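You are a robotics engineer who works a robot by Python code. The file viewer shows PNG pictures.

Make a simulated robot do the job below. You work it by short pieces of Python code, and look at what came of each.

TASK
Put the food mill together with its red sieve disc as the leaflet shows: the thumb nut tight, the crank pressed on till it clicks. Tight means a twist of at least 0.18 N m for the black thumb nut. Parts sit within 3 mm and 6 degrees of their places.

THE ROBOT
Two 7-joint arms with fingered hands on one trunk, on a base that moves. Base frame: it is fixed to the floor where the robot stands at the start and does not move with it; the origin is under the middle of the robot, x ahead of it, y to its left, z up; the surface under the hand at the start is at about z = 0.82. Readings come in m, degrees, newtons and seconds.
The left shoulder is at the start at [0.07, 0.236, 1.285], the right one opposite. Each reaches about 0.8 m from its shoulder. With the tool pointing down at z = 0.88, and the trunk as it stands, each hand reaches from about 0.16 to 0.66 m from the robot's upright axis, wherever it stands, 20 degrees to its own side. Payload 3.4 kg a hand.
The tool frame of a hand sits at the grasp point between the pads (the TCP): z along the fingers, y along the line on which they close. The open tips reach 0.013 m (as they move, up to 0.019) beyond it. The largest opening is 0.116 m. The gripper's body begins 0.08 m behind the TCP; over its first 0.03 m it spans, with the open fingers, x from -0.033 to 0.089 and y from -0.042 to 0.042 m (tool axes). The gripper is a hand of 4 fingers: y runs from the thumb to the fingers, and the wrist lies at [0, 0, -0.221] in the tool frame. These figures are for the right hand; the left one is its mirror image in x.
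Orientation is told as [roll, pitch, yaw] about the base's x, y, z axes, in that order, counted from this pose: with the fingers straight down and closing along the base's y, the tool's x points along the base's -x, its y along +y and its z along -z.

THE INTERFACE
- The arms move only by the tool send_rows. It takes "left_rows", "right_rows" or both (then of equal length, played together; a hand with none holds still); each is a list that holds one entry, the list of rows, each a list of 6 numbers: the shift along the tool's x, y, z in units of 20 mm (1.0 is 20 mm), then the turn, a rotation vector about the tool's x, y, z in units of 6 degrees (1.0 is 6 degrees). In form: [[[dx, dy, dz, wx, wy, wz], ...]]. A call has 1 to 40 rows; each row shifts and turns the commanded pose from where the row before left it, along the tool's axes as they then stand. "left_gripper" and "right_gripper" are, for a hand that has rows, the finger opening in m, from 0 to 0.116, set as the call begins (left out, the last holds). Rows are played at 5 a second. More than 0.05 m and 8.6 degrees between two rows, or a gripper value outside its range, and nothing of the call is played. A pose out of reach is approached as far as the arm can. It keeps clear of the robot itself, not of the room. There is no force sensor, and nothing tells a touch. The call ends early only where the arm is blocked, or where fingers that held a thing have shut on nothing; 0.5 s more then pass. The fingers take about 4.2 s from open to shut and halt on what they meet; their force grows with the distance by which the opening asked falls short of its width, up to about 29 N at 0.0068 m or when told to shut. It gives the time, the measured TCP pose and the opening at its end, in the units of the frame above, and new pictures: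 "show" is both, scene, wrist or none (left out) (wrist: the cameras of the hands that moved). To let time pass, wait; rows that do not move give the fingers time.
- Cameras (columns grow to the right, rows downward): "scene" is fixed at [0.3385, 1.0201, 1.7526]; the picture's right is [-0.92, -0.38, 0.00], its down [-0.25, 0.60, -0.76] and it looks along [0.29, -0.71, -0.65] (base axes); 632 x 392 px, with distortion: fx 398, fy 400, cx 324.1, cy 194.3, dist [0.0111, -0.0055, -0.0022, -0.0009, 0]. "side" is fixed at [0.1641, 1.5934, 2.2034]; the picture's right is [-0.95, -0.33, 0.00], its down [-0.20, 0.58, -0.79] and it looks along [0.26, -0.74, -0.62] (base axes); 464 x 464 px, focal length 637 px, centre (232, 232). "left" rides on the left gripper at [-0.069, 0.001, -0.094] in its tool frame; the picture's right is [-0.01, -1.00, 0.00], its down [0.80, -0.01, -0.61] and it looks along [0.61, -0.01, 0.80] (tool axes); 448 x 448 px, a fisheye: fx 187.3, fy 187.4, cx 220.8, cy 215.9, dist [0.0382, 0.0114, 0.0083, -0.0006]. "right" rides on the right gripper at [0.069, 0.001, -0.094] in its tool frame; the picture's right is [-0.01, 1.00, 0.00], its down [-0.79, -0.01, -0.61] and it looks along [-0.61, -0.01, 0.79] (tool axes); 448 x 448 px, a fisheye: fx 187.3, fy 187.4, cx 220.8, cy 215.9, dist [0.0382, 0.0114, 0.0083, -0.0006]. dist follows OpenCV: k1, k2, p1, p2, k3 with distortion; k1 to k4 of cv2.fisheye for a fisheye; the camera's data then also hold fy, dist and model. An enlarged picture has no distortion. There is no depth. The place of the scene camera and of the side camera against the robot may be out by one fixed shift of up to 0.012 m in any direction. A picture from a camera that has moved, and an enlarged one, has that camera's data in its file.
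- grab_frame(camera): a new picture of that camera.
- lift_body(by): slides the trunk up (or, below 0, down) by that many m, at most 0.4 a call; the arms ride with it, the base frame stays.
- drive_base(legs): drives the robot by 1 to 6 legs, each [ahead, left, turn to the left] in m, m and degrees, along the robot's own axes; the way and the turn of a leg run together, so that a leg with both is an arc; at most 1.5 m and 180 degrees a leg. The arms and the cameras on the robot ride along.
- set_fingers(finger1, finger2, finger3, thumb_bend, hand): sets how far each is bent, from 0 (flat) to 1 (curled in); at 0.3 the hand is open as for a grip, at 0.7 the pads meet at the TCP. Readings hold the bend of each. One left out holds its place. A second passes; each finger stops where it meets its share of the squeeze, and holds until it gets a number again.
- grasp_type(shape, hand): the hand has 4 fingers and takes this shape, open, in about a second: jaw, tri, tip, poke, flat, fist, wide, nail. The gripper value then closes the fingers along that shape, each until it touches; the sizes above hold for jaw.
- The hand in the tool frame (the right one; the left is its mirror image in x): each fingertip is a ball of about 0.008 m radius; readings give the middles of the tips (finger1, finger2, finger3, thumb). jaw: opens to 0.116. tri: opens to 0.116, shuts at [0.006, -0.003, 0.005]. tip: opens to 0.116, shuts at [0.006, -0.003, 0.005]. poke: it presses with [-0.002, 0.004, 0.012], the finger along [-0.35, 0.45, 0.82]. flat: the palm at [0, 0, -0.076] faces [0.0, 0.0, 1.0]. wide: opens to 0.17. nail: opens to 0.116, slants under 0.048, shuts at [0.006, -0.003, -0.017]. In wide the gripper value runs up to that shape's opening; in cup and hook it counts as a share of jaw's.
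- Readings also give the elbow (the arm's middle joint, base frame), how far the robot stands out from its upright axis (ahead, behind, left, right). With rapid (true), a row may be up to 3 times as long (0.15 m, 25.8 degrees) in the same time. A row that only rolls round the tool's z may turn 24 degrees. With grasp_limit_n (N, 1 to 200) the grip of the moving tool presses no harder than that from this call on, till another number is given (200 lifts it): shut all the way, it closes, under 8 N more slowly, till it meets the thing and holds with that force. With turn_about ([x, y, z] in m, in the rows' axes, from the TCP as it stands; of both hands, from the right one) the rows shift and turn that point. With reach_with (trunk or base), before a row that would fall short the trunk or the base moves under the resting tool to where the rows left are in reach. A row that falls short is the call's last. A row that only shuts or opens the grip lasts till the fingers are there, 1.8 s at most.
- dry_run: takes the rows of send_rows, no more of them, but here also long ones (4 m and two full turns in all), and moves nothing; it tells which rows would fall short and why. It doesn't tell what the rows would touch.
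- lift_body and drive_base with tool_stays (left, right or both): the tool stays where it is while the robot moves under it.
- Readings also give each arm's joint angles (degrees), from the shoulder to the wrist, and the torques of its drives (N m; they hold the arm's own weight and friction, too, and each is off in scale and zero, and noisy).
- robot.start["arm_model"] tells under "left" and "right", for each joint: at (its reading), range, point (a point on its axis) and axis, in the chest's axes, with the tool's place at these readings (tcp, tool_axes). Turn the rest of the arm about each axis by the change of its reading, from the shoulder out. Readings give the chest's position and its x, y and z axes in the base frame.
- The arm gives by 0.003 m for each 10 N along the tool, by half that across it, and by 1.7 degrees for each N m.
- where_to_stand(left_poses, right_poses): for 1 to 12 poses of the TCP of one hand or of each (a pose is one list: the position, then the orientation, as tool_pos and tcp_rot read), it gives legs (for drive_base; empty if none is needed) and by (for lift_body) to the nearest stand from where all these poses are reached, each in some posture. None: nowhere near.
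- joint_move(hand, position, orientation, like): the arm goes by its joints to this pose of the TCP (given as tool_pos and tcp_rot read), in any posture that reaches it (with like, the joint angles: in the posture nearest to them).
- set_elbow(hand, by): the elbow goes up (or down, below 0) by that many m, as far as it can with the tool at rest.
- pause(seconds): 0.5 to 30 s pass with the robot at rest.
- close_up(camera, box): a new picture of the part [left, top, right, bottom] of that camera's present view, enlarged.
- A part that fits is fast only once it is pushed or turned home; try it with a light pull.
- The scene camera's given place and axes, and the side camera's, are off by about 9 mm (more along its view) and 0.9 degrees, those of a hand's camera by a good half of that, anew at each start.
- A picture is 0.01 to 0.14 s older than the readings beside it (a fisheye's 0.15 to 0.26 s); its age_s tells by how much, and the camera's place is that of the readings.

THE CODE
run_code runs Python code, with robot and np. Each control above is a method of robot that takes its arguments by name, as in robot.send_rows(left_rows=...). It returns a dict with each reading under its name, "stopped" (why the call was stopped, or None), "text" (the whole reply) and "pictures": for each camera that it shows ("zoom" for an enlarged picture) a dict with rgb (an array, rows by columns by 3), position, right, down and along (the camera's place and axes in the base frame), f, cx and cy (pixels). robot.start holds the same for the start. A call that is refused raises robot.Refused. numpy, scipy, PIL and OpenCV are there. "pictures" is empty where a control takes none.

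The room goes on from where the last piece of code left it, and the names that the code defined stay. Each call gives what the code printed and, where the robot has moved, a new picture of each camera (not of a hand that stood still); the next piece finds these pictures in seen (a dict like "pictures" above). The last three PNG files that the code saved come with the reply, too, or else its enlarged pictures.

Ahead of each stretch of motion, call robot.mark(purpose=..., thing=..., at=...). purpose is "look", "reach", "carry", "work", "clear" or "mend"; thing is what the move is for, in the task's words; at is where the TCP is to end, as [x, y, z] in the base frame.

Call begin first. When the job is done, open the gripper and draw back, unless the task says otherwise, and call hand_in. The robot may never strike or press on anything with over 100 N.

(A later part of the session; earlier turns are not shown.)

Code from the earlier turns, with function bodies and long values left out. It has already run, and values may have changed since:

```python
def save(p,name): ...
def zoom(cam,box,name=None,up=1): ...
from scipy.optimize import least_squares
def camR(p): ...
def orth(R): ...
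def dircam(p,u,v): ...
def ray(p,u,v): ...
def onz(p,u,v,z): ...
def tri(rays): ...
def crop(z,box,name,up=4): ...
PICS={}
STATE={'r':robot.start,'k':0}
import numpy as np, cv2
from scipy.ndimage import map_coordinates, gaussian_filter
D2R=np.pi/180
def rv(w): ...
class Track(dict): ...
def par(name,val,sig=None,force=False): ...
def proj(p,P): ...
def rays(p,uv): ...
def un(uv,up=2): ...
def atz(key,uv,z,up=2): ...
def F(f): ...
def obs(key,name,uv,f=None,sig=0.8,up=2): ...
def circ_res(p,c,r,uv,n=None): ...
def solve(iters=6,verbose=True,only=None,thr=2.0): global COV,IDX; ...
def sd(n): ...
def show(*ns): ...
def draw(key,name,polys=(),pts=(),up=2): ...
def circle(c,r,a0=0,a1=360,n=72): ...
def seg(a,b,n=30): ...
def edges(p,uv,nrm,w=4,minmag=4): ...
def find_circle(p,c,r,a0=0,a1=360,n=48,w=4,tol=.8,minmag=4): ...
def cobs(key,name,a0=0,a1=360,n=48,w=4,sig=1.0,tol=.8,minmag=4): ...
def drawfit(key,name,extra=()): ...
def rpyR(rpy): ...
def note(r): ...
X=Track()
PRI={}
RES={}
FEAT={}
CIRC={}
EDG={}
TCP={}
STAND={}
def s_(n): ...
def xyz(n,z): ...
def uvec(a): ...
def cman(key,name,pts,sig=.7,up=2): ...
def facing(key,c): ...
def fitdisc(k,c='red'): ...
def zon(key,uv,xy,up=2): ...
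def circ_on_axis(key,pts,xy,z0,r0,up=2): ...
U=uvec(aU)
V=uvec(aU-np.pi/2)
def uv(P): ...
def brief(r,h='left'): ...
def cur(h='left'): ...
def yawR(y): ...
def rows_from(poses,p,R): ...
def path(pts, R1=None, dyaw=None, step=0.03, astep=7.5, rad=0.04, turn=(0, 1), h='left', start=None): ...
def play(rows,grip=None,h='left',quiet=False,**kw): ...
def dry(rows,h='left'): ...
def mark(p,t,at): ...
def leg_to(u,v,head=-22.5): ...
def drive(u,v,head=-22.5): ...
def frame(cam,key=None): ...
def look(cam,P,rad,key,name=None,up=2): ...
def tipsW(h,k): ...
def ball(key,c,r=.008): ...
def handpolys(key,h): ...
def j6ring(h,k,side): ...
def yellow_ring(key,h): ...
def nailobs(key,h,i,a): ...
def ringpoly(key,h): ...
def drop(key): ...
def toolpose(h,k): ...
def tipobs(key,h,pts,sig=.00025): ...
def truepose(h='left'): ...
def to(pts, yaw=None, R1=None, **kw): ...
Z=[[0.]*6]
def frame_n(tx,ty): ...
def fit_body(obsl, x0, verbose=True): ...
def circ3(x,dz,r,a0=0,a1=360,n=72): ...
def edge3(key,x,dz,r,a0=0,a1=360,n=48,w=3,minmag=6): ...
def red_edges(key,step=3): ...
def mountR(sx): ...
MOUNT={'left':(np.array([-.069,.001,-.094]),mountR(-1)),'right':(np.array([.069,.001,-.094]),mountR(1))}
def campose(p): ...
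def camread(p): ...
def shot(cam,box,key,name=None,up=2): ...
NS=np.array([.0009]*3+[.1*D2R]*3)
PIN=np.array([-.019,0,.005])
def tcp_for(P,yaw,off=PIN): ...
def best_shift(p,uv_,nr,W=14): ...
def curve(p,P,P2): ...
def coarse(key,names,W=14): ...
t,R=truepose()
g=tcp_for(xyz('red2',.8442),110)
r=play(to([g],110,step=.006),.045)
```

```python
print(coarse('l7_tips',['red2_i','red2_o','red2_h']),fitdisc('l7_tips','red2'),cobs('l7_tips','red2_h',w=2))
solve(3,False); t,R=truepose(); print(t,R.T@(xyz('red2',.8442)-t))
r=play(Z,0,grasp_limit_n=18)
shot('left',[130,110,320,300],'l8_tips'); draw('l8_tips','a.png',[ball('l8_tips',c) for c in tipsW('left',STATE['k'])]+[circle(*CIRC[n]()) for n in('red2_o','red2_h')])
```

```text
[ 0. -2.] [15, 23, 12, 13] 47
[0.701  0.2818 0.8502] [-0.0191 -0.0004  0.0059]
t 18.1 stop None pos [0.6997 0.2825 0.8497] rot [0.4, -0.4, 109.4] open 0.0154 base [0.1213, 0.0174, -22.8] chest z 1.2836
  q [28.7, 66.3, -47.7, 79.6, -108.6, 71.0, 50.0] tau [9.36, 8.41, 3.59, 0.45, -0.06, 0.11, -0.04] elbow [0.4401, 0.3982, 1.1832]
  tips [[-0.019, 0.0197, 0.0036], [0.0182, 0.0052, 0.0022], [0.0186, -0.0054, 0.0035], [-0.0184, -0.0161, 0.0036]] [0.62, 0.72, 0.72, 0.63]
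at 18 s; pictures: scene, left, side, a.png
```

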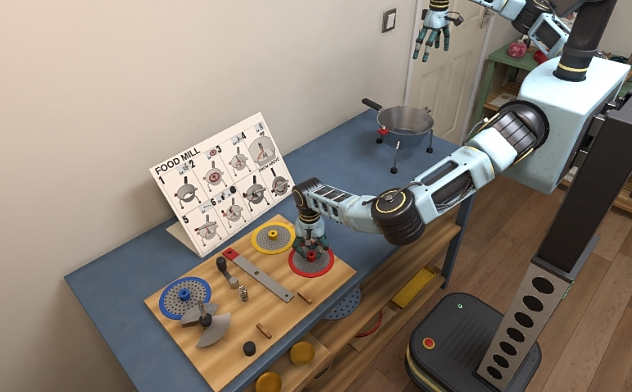

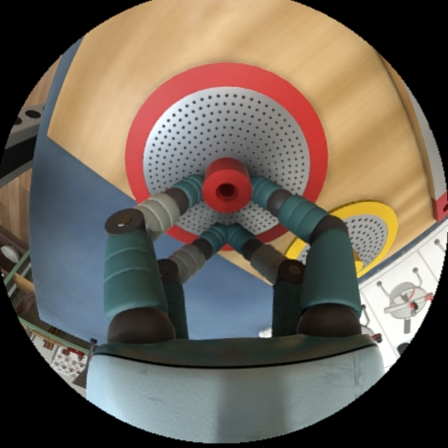

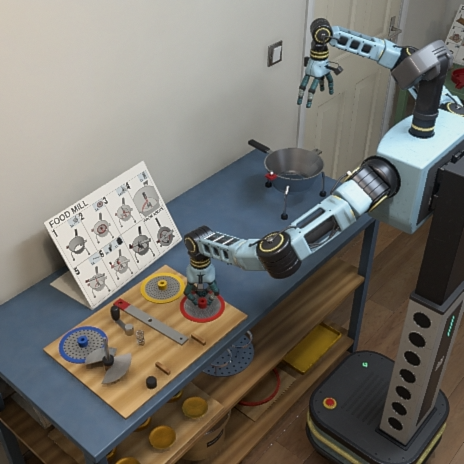

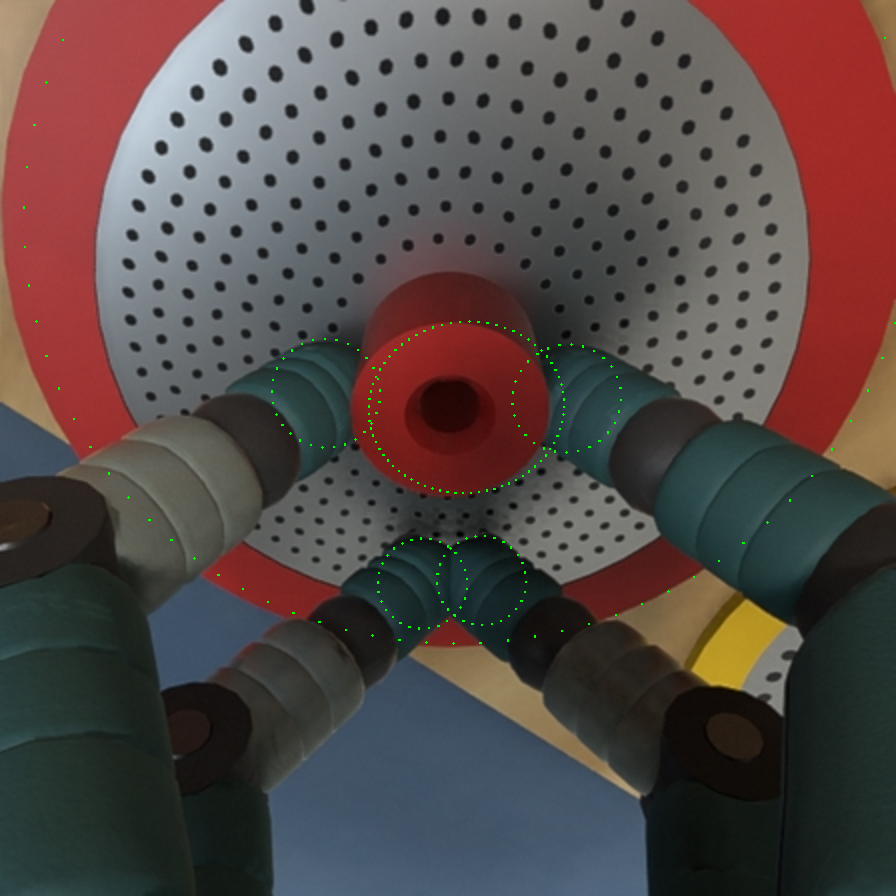

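```python
UB,VB=-.19,.105
def carry_pose(P):
    x,y,_=STATE['r']['robot x, y, heading']; return np.array(P)+np.array([x,y,0])-(UB*U+VB*V)
goal=tcp_for(xyz('bowl',1.045),100); mark('carry','red sieve disc',tcp_for(xyz('bowl',.91),100))
t,R=truepose(); c=carry_pose(goal)
rows=to([t+[0,0,.1],c],100,rad=.07,step=.03); dry(rows)
r=play(rows)
shot('left',[115,50,340,275],'l9','a.png'); look('side',cur()[0],.1,'sd9','b.png');
```

```text
21 rows: every row is in reach
left fingertips at the last pose, as now bent (base frame): [[0.656, -0.116, 1.045], [0.678, -0.151, 1.046], [0.688, -0.149, 1.047], [0.693, -0.11, 1.046]]
t 23.7 stop None pos [ 0.6797 -0.1307  1.0494] rot [-0.6, 0.2, 100.4] open 0.0143 base [0.1213, 0.0174, -22.8] chest z 1.2856
  q [71.3, 11.3, -59.0, 63.3, -120.0, 103.8, 76.0] tau [15.82, -0.62, 3.25, 2.76, 0.06, 0.12, 0.03] elbow [0.5295, 0.1306, 1.211]
  tips [[-0.0186, 0.019, 0.0042], [0.0182, 0.0052, 0.0022], [0.0186, -0.0054, 0.0035], [-0.0191, -0.0169, 0.0037]] [0.62, 0.72, 0.72, 0.63]
at 24 s; pictures: scene, left, side, a.png, b.png
```

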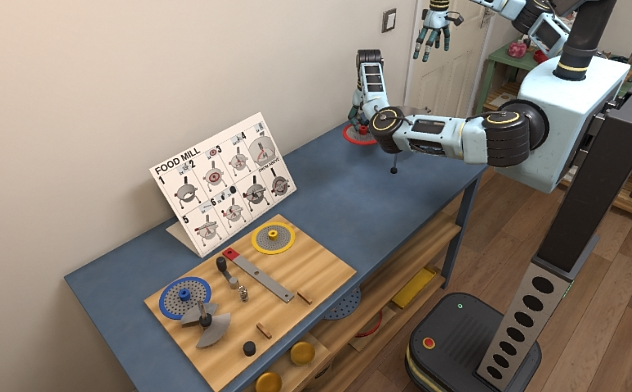

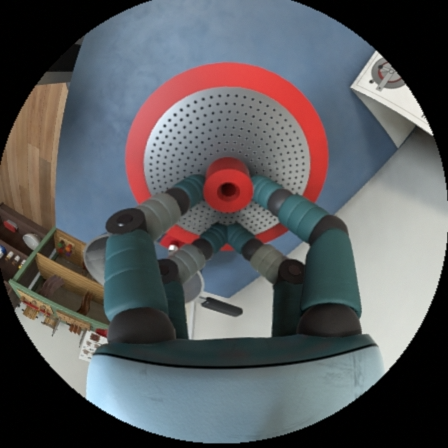

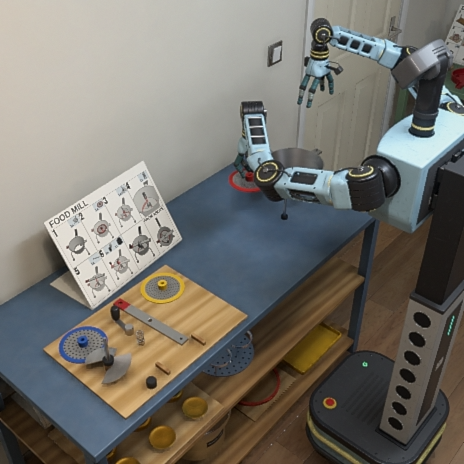

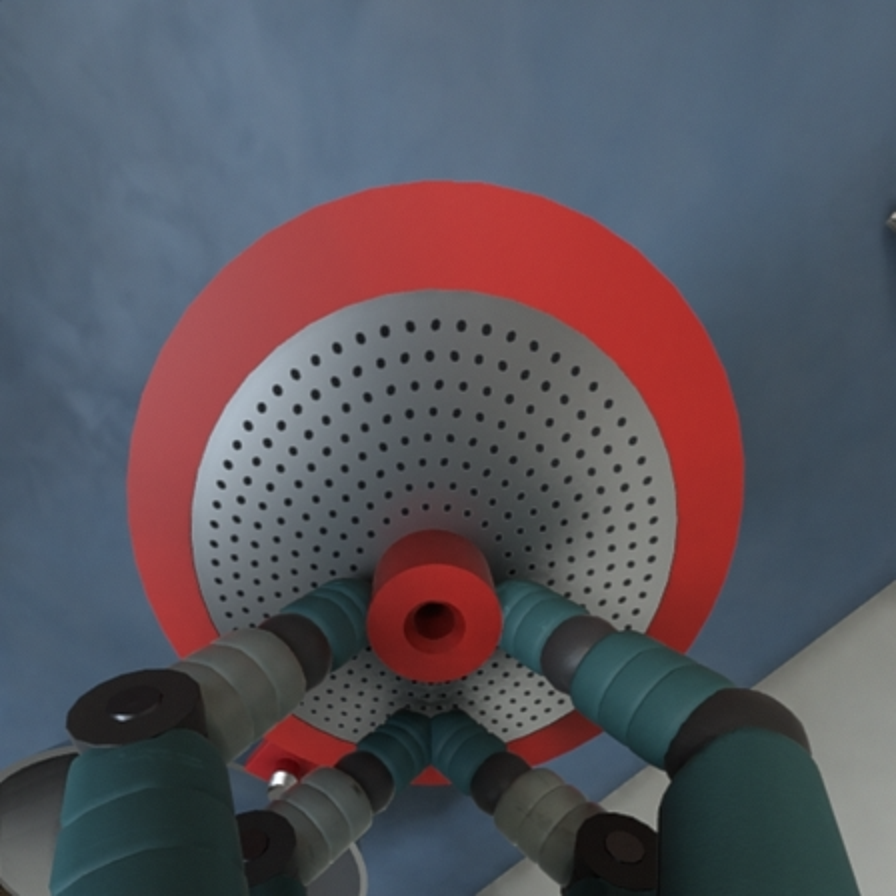

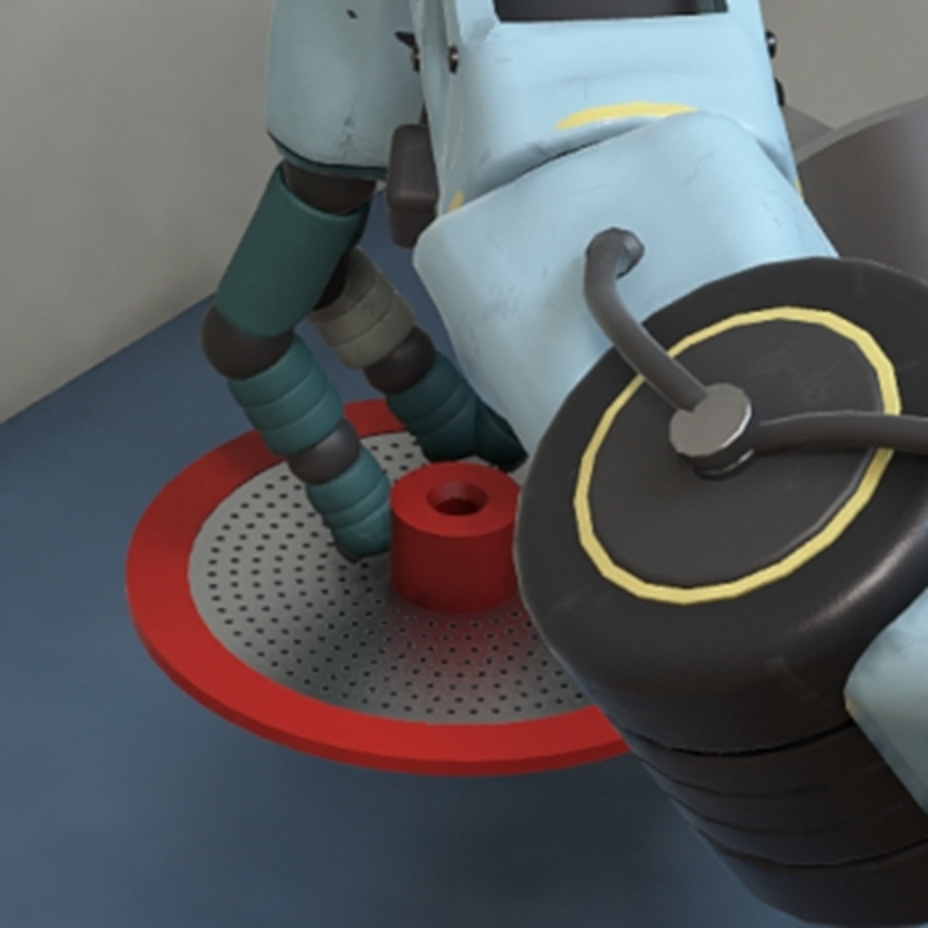

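```python
r=drive(UB,VB); k=STATE['k']
look('scene',xyz('bowl',1.0),.14,'sc_b%d'%k); look('side',xyz('bowl',1.0),.14,'sd_b%d'%k); look('right',xyz('bowl',1.0),.14,'r_b%d'%k); shot('left',[90,40,365,315],'l_b%d'%k)
B=lambda:[circle(*CIRC[n]()) for n in('rimo','rimi','seat')]+[FEAT[n]()[None] for n in('stud','pin')]
draw('sc_b%d'%k,'a.png',B()); draw('r_b%d'%k,'b.png',B()); draw('l_b%d'%k,'c.png',B()); print(k)
```

```text
leg [ 0.0009 -0.2525  0.    ] uv [-0.1959  0.1051]
t 26.4 stop None pos [ 0.5825 -0.3662  1.0489] rot [-0.6, 0.2, 100.4] open 0.0143 base [0.0221, -0.2212, -22.7] chest z 1.2859
  q [71.3, 11.4, -59.0, 63.3, -120.0, 103.8, 75.9] tau [15.89, -0.77, 3.17, 2.57, 0.04, 0.02, -0.03] elbow [0.4308, -0.1065, 1.2122]
  tips [[-0.0186, 0.019, 0.0042], [0.0182, 0.0052, 0.0022], [0.0186, -0.0054, 0.0035], [-0.0191, -0.0169, 0.0037]] [0.62, 0.72, 0.72, 0.63]
10
at 26 s; pictures: scene, right, left, side, a.png, b.png, c.png
```

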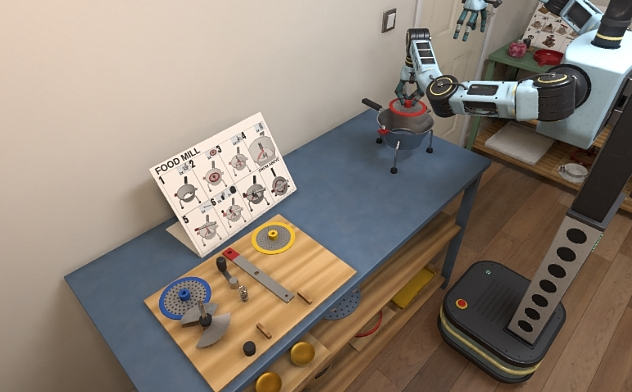

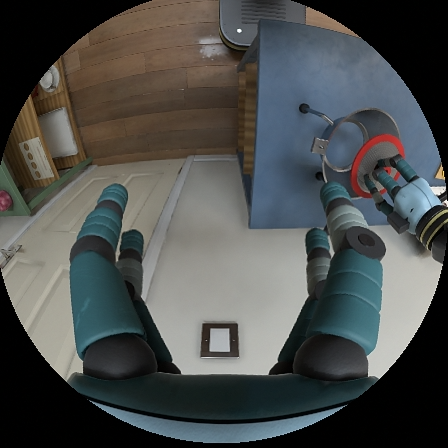

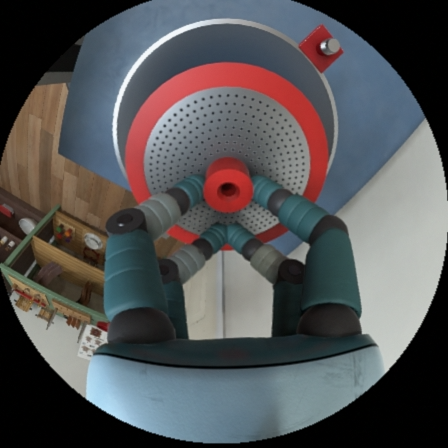

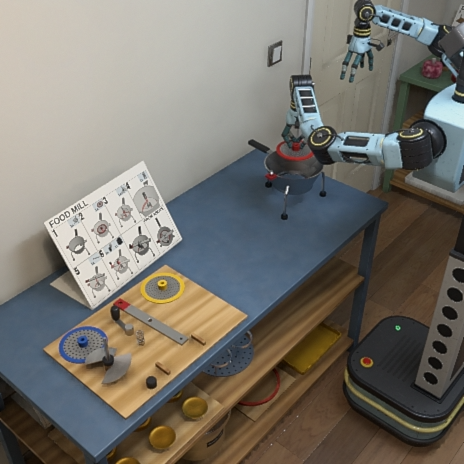

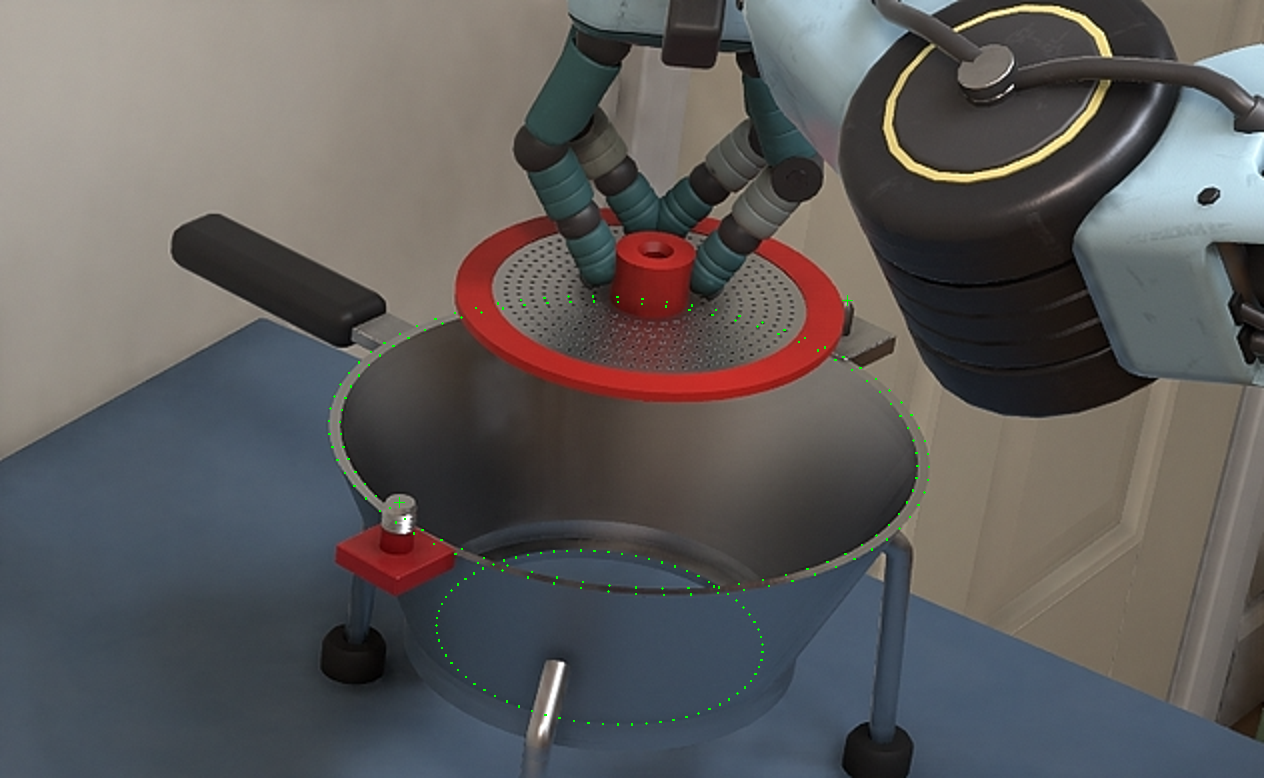

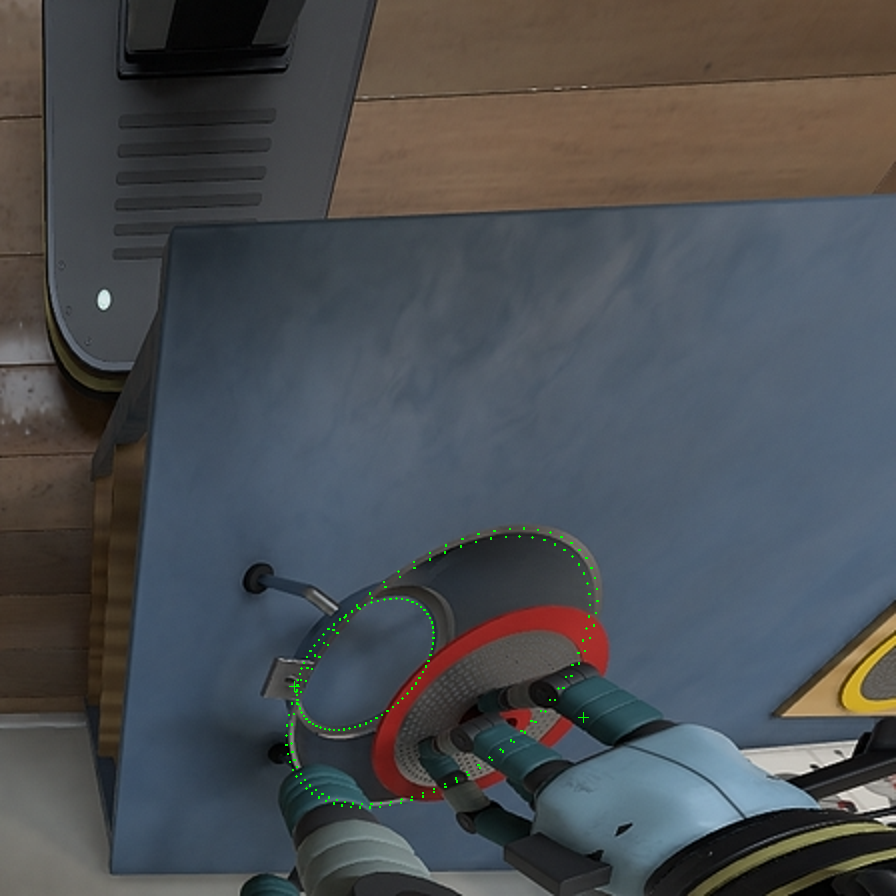

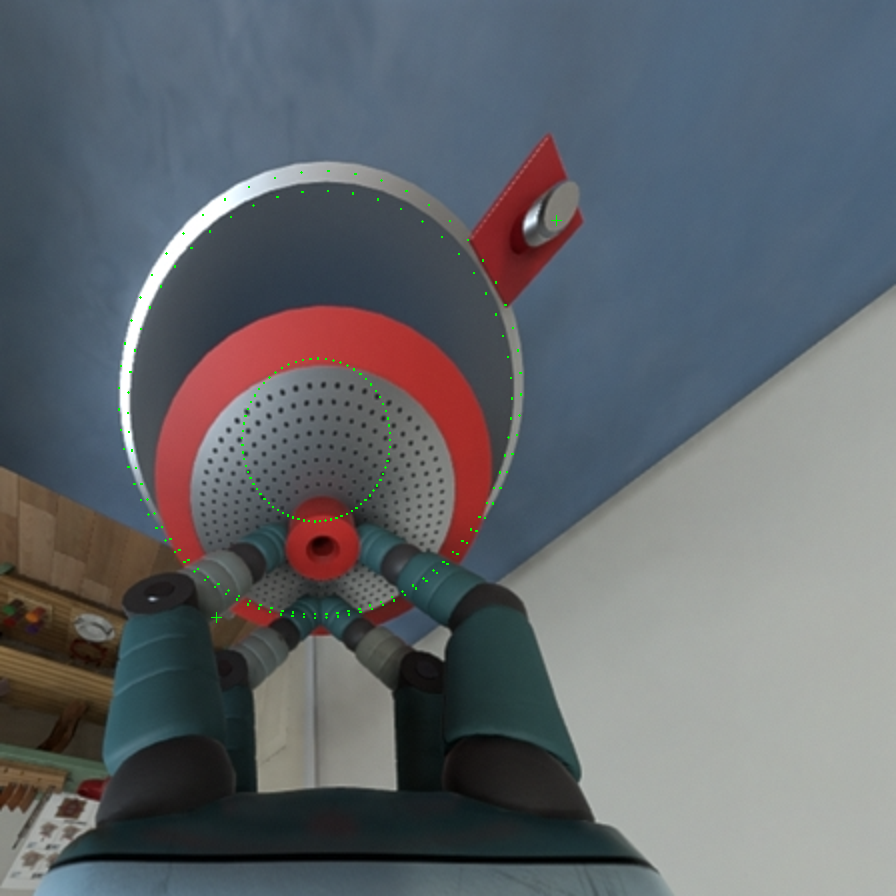

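```python
lib3=r'''
EZ=np.array([0,0,1.])
def circN(c,r,n=None,a0=0,a1=360,m=72):
    P=circle([0,0,0],r,a0,a1,m)
    if n is not None:
        w=np.cross(EZ,n); s=np.linalg.norm(w)
        if s>1e-9: P=P@rv(w/s*np.arctan2(s,n[2])).T
    return np.array(c)+P
def G3(name):
    g=CIRC[name](); return g if len(g)==3 else (*g,None)
def cobs(key,name,a0=0,a1=360,n=48,w=4,sig=1.0,tol=.8,minmag=4):
    p=PICS[key]; g=CIRC[name]; c,r,nn=G3(name)
    e=edges(p,*curve(p,circN(c,r,nn,a0,a1,n),circN(c,r,nn,a0+.1,a1+.1,n)),w,minmag)
    if len(e)>=6:
        f=lambda x: circ_res(p,c+np.array([x[0],x[1],0])*1e-3,r+x[2]*1e-3,e,nn)
        s=least_squares(f,np.zeros(3),loss='cauchy',f_scale=1.5); s=least_squares(f,s.x,loss='cauchy',f_scale=.4); e=e[np.abs(f(s.x))<tol]
    RES.pop((key,name),None)
    if len(e)>=6: RES[(key,name)]=lambda: circ_res(p,g()[0],g()[1],e,G3(name)[2])/sig
    EDG[(key,name)]=e; return len(e)
def cman(key,name,pts,sig=.7,up=2):
    p=PICS[key]; e=un(pts,up); EDG[(key,name)]=e
    def f():
        c,r,n=G3(name); return circ_res(p,c,r,e,n)/sig
    RES[(key,name)]=f
def drawfit(key,name,extra=()):
    draw(key,name,[circN(*G3(n)) for (k,n) in EDG if k==key and n in CIRC]+list(extra),[e for (k,n),e in EDG.items() if k==key and len(e)])
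def polys(*ns): return [circN(*G3(n)) if n in CIRC else F(FEAT.get(n,n))()[None] for n in ns]
def held(name,k):
    # origin and axes (z up) of a part held in the left hand; X[name]=[x,y,z,tilt x,tilt y] in the tool frame
    t,R=toolpose('left',k); x=X[name]; return t+R@x[:3],R@rv([x[3],x[4],x[5] if len(x)>5 else 0])@np.diag([-1.,1,-1])
def heldcirc(cname,name,k,dz,r):
    def g():
        c,R=held(name,k); return c+(dz() if callable(dz) else dz)*R[:,2],(s_(r) if isinstance(r,str) else r),R[:,2]
    CIRC[cname]=g
'''
exec(lib3)
par('hd',[-.019,.0015,.015,0,0],[.003]*3+[.1,.1])
heldcirc('hd_i','hd',10,0,'r_ring'); heldcirc('hd_o','hd',10,0,'r_disc'); heldcirc('hd_h','hd',10,lambda:s_('z_hub')-s_('z_disc'),'r_hub'); heldcirc('hd_c','hd',10,lambda:s_('z_hub')-s_('z_disc'),'r_ch')
shot('left',[125,55,330,260],'l10'); shot('right',[305,100,395,205],'r10'); print(PICS['r10']['f'])
for n,a in dict(stud=(562,203),rl2=(549,135),rl1=(583,220),rl3=(471,240)).items(): obs('l_b10',n,a)
obs('l_b10','hdh',(322,547),lambda:CIRC['hd_h']()[0]); obs('sc_b10','hdh',(656,249),lambda:CIRC['hd_h']()[0]); cman('l_b10','hd_i',[(325,365),(192,495),(455,490)]); cman('sc_b10','hd_i',[(492,288),(806,308),(660,374)])
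solve(4,False)
for it in range(2):
    print([cobs('l_b10',n,-20,220,w=1.5) for n in('rimo','rimi')],[cobs('r10',n,w=2) for n in('rimo','rimi')],[cobs(k,n,w=2) for k in('l10','sc_b10','sd_b10','r10') for n in('hd_i',)],cobs('l10','hd_o',w=2),cobs('l10','hd_h',w=2),cobs('l10','hd_c',w=2,n=20))
    solve(3,it)
show('cam_left','cam_right','b_1','b_2','n_left_10','hd','bowl','z_rim','z_seat','r_seat','r_disc')
c,R=held('hd',10); print('disc',c,R[:,2],'offset',c[:2]-X['bowl'][:2])
drawfit('r10','a.png'); drawfit('l10','b.png')
look('scene',xyz('bowl',.905)+[.01,-.06,0],.03,'sc_seat'); draw('sc_seat','c.png',polys('seat')+[circle(xyz('bowl',s_('z_seat')),.0695),circle(xyz('bowl',s_('z_seat')+.01),.0695)])
```

```text
463.9
[38, 38] [26, 30] [35, 41, 37, 30] 33 46 15
[38, 38] [27, 28] [35, 42, 35, 33] 34 47 15
chi2 368.6 n 2413 big: [(('sd_bowl', 'gl2'), 2.1), (('r0_crank', 'shaft'), 2.4), (('r1_bowl', 'pin'), 2.8), (('l2_bar', 'crank'), 2.1)]
cam_left [-0.004  -0.0029 -0.0016 -0.003  -0.0056 -0.0008] +- [0.0002 0.0002 0.0004 0.0009 0.001  0.0011]
cam_right [-0.0009 -0.0072  0.0071 -0.0019 -0.0117  0.0012] +- [0.0008 0.0006 0.0005 0.0012 0.0012 0.0011]
b_1 [ 0.0008 -0.0009  0.0007] +- [0.0007 0.0009 0.0013]
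b_2 [ 0.0005 -0.0022  0.0001] +- [0.001  0.0016 0.0026]
n_left_10 [-0.0003 -0.0003  0.0009 -0.0001  0.0022  0.0006] +- [0.0006 0.0006 0.0004 0.0011 0.001  0.0012]
hd [-0.0194  0.0008  0.0158 -0.0008 -0.002 ] +- [0.0002 0.0001 0.0004 0.0017 0.0018]
bowl [ 0.5789 -0.3462  1.0722] +- [0.0009 0.001  0.0023]
z_rim [0.9791] +- [0.0006]
z_seat [0.8946] +- [0.0009]
r_seat [0.0609] +- [0.0002]
r_disc [0.0685] +- [0.0001]
disc [ 0.5786 -0.3497  1.0339] [-0.0076 -0.0002  1.    ] offset [-0.0003 -0.0035]
at 26 s; pictures: a.png, b.png, c.png
```

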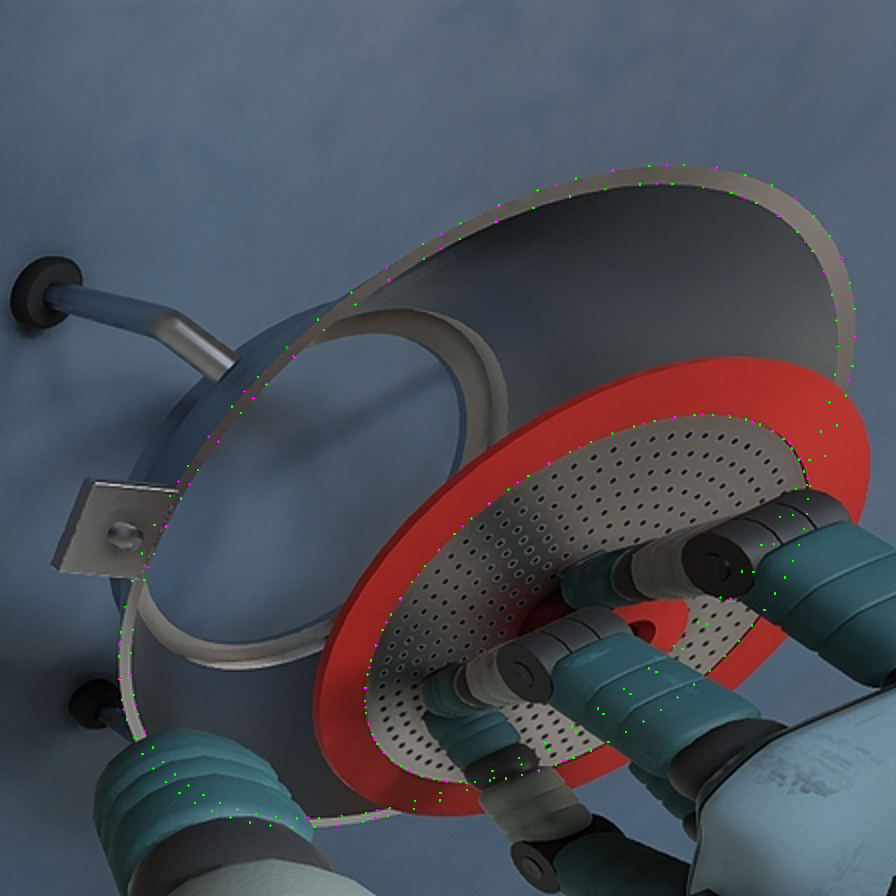

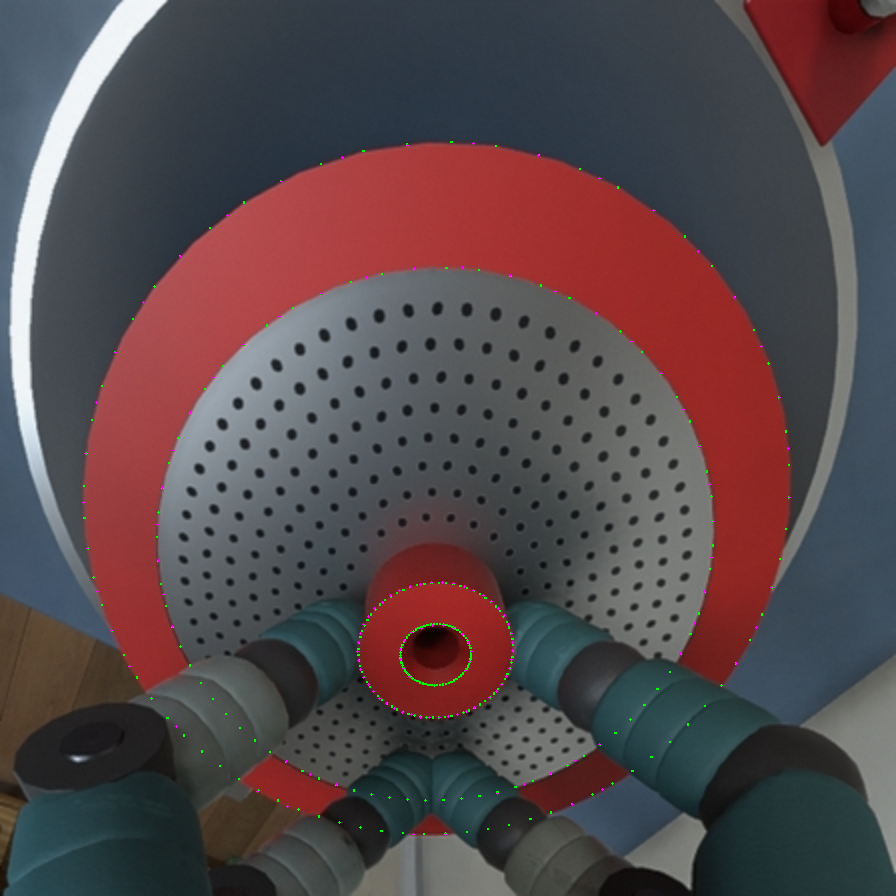

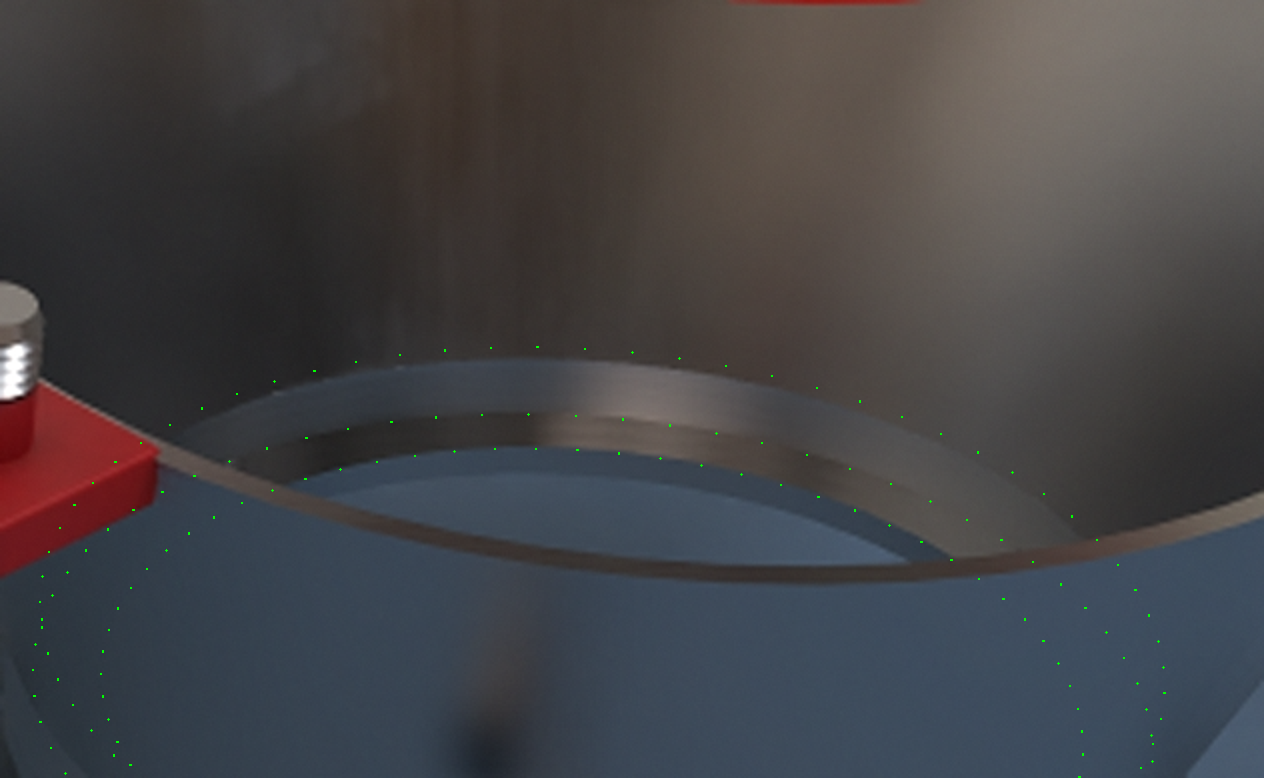

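```python
def place_pose(name,P,yaw):
    # tool pose that puts the held part's origin at P, upright
    x=X[name]; R=yawR(yaw)@rv([x[3],x[4],x[5] if len(x)>5 else 0]).T; return np.array(P)-R@x[:3],R
p,R=place_pose('hd',xyz('bowl',.8985),100); dry(to([p+[0,0,.06],p],R1=R))
r=play(to([p+[0,0,.07],p+[0,0,.012]],R1=R,step=.022)); k=STATE['k']
shot('right',[305,100,395,205],'r11'); look('scene',xyz('bowl',.95),.12,'sc11'); shot('left',[125,55,330,260],'l11'); shot('left',[40,20,410,330],'l11w')
heldcirc('hd_i11','hd',11,0,'r_ring'); heldcirc('hd_h11','hd',11,lambda:s_('z_hub')-s_('z_disc'),'r_hub'); heldcirc('hd_o11','hd',11,0,'r_disc')
draw('r11','a.png',polys('hd_i11','hd_h11','rimo','rimi')); draw('sc11','b.png',polys('hd_i11','hd_h11','rimo','rimi')); draw('l11','c.png',polys('hd_i11','hd_h11','rimo','rimi'))
```

```text
6 rows: every row is in reach
left fingertips at the last pose, as now bent (base frame): [[0.561, -0.349, 0.91], [0.581, -0.384, 0.911], [0.591, -0.382, 0.911], [0.597, -0.342, 0.91]]
t 28.3 stop None pos [ 0.5833 -0.3654  0.9262] rot [-0.5, 0.0, 100.0] open 0.0143 base [0.0221, -0.2212, -22.6] chest z 1.2862
  q [62.2, 9.7, -64.6, 54.9, -124.1, 89.1, 71.6] tau [15.37, -0.96, 2.86, 2.99, -0.04, -0.03, 0.04] elbow [0.4131, -0.1043, 1.1686]
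  tips [[-0.0186, 0.019, 0.0042], [0.0182, 0.0052, 0.0022], [0.0186, -0.0054, 0.0035], [-0.0191, -0.0169, 0.0037]] [0.62, 0.72, 0.72, 0.63]
at 28 s; pictures: scene, left, side, a.png, b.png, c.png
```

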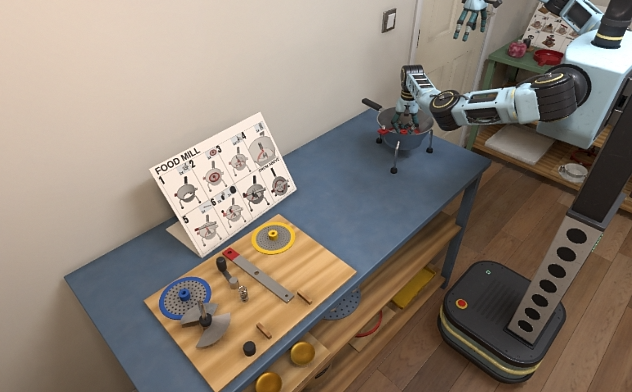

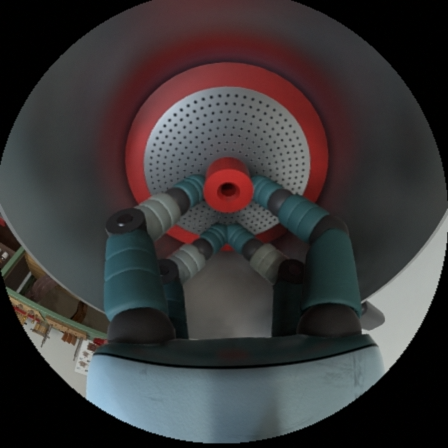

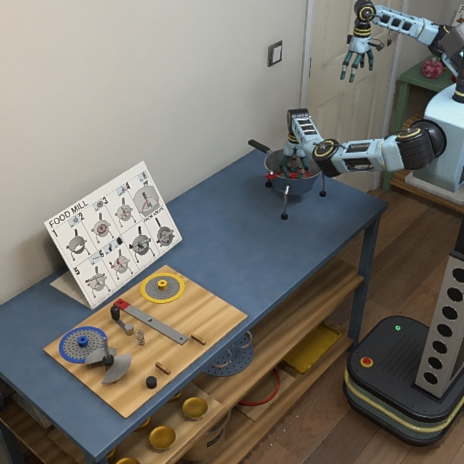

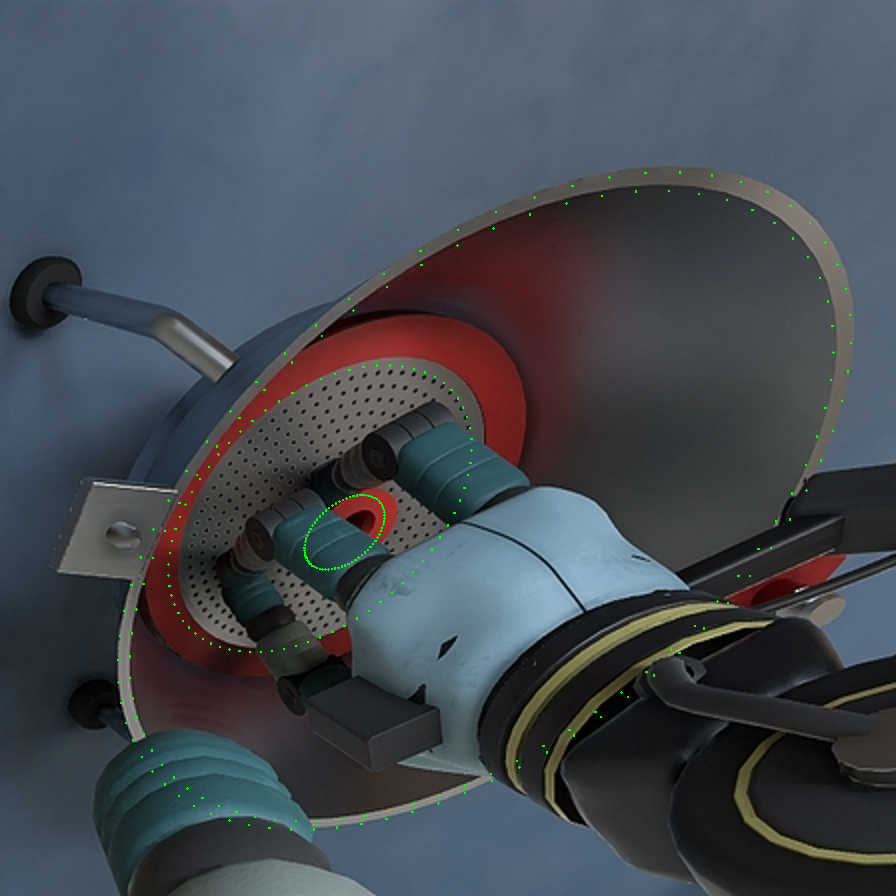

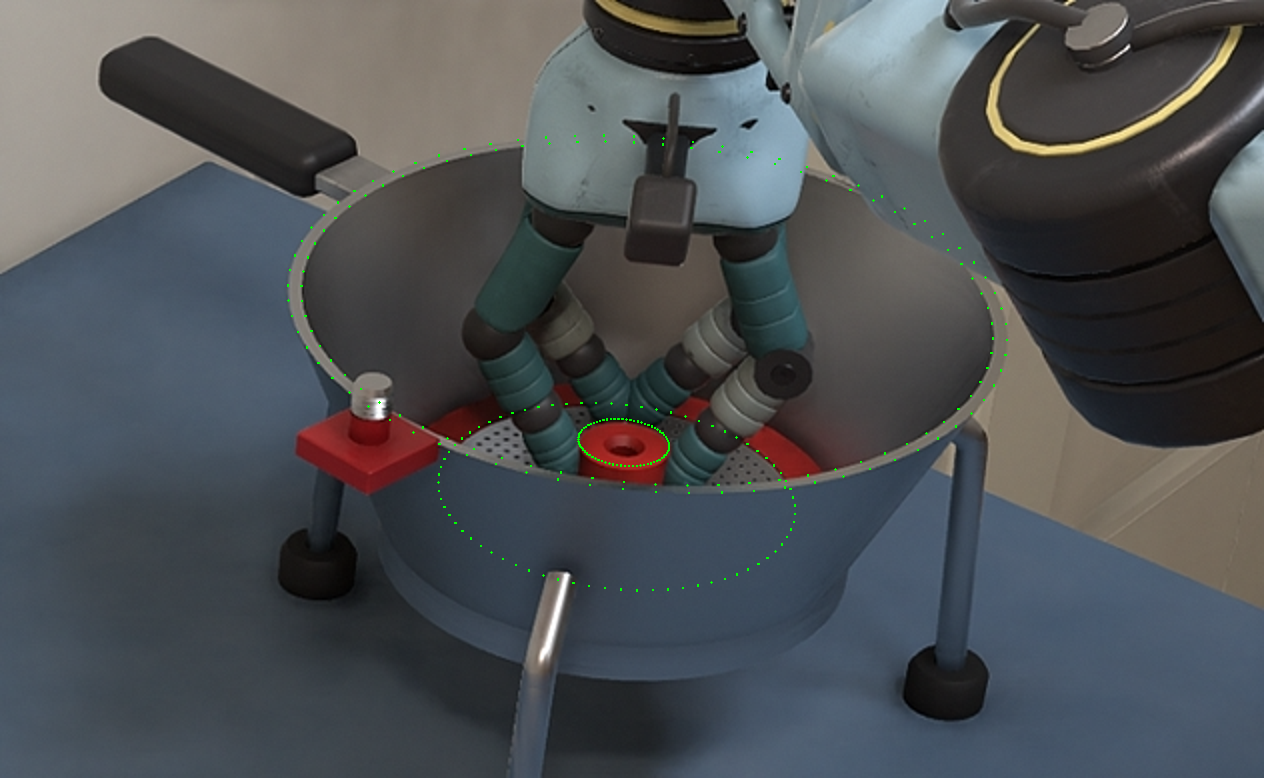

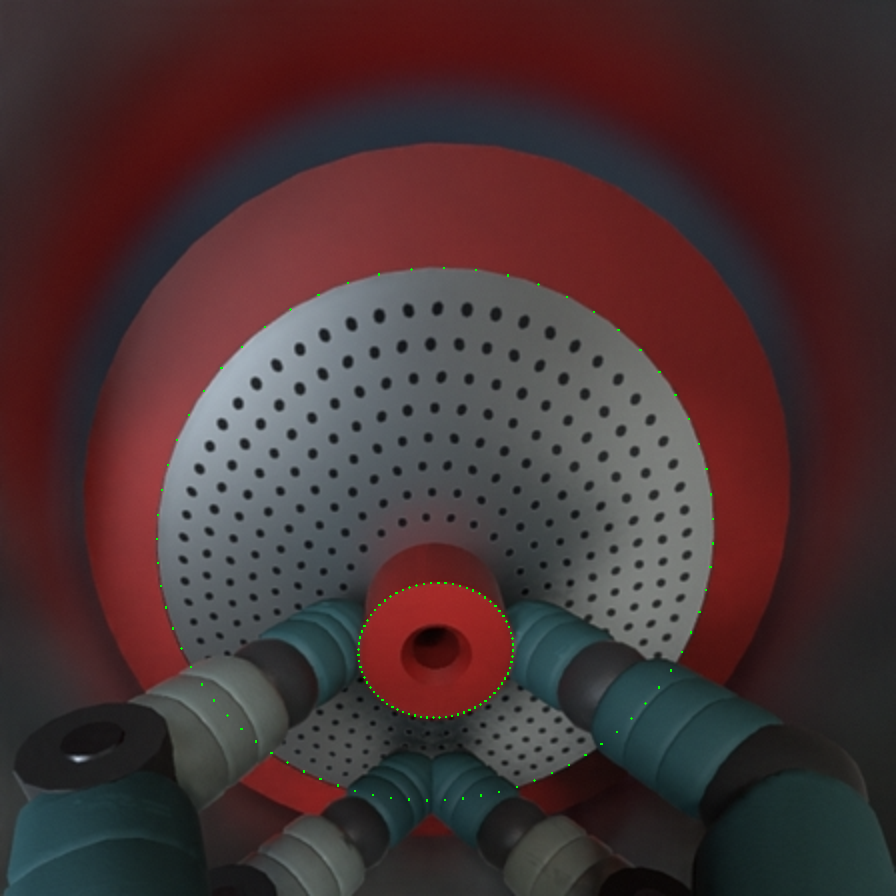

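```python
def tie(h,k1,k2,sp=.0003,sa=.04):
    def f():
        (a,A),(b,B)=toolpose(h,k1),toolpose(h,k2); return np.r_[(a-b)/sp,cv2.Rodrigues(A@B.T)[0].ravel()/(sa*D2R)]
    RES[('tie',h+str(k2))]=f; f(); solve(3,False,only=['n_%s_%d'%(h,k2)])
def recent(*extra):
    k=STATE['k']; return ['n_left_%d'%k,'n_right_%d'%k]+list(extra)
tie('right',10,11)
cman('r11','hd_i11',[(400,358),(484,435),(180,570),(245,647)]); obs('sc11','h',(624,444),lambda:CIRC['hd_h11']()[0]); solve(3,False,only=recent())
print([cobs('r11',n,w=2) for n in('rimo','rimi','hd_i11')],cobs('sc11','hd_i11',w=2),cobs('sc11','hd_h11',w=2))
solve(4,only=recent()); show('n_left_11'); c,R=held('hd',11); print('disc',c,R[:,2],'offset',c[:2]-X['bowl'][:2])
drawfit('r11','a.png'); draw('l11w','b.png',polys('rimo','rimi'))
```

```text
[27, 31, 35] 11 48
chi2 401.6 n 2585 big: [(('sd_bowl', 'gl2'), 2.1), (('r0_crank', 'shaft'), 2.4), (('r1_bowl', 'pin'), 2.8), (('l2_bar', 'crank'), 2.1)]
n_left_11 [-0.0005  0.003   0.0008 -0.0005  0.0023 -0.0009] +- [0.0001 0.0002 0.0001 0.0012 0.0012 0.0012]
disc [ 0.5793 -0.3455  0.9111] [-0.0052 -0.0029  1.    ] offset [0.0004 0.0007]
at 28 s; pictures: a.png, b.png
```

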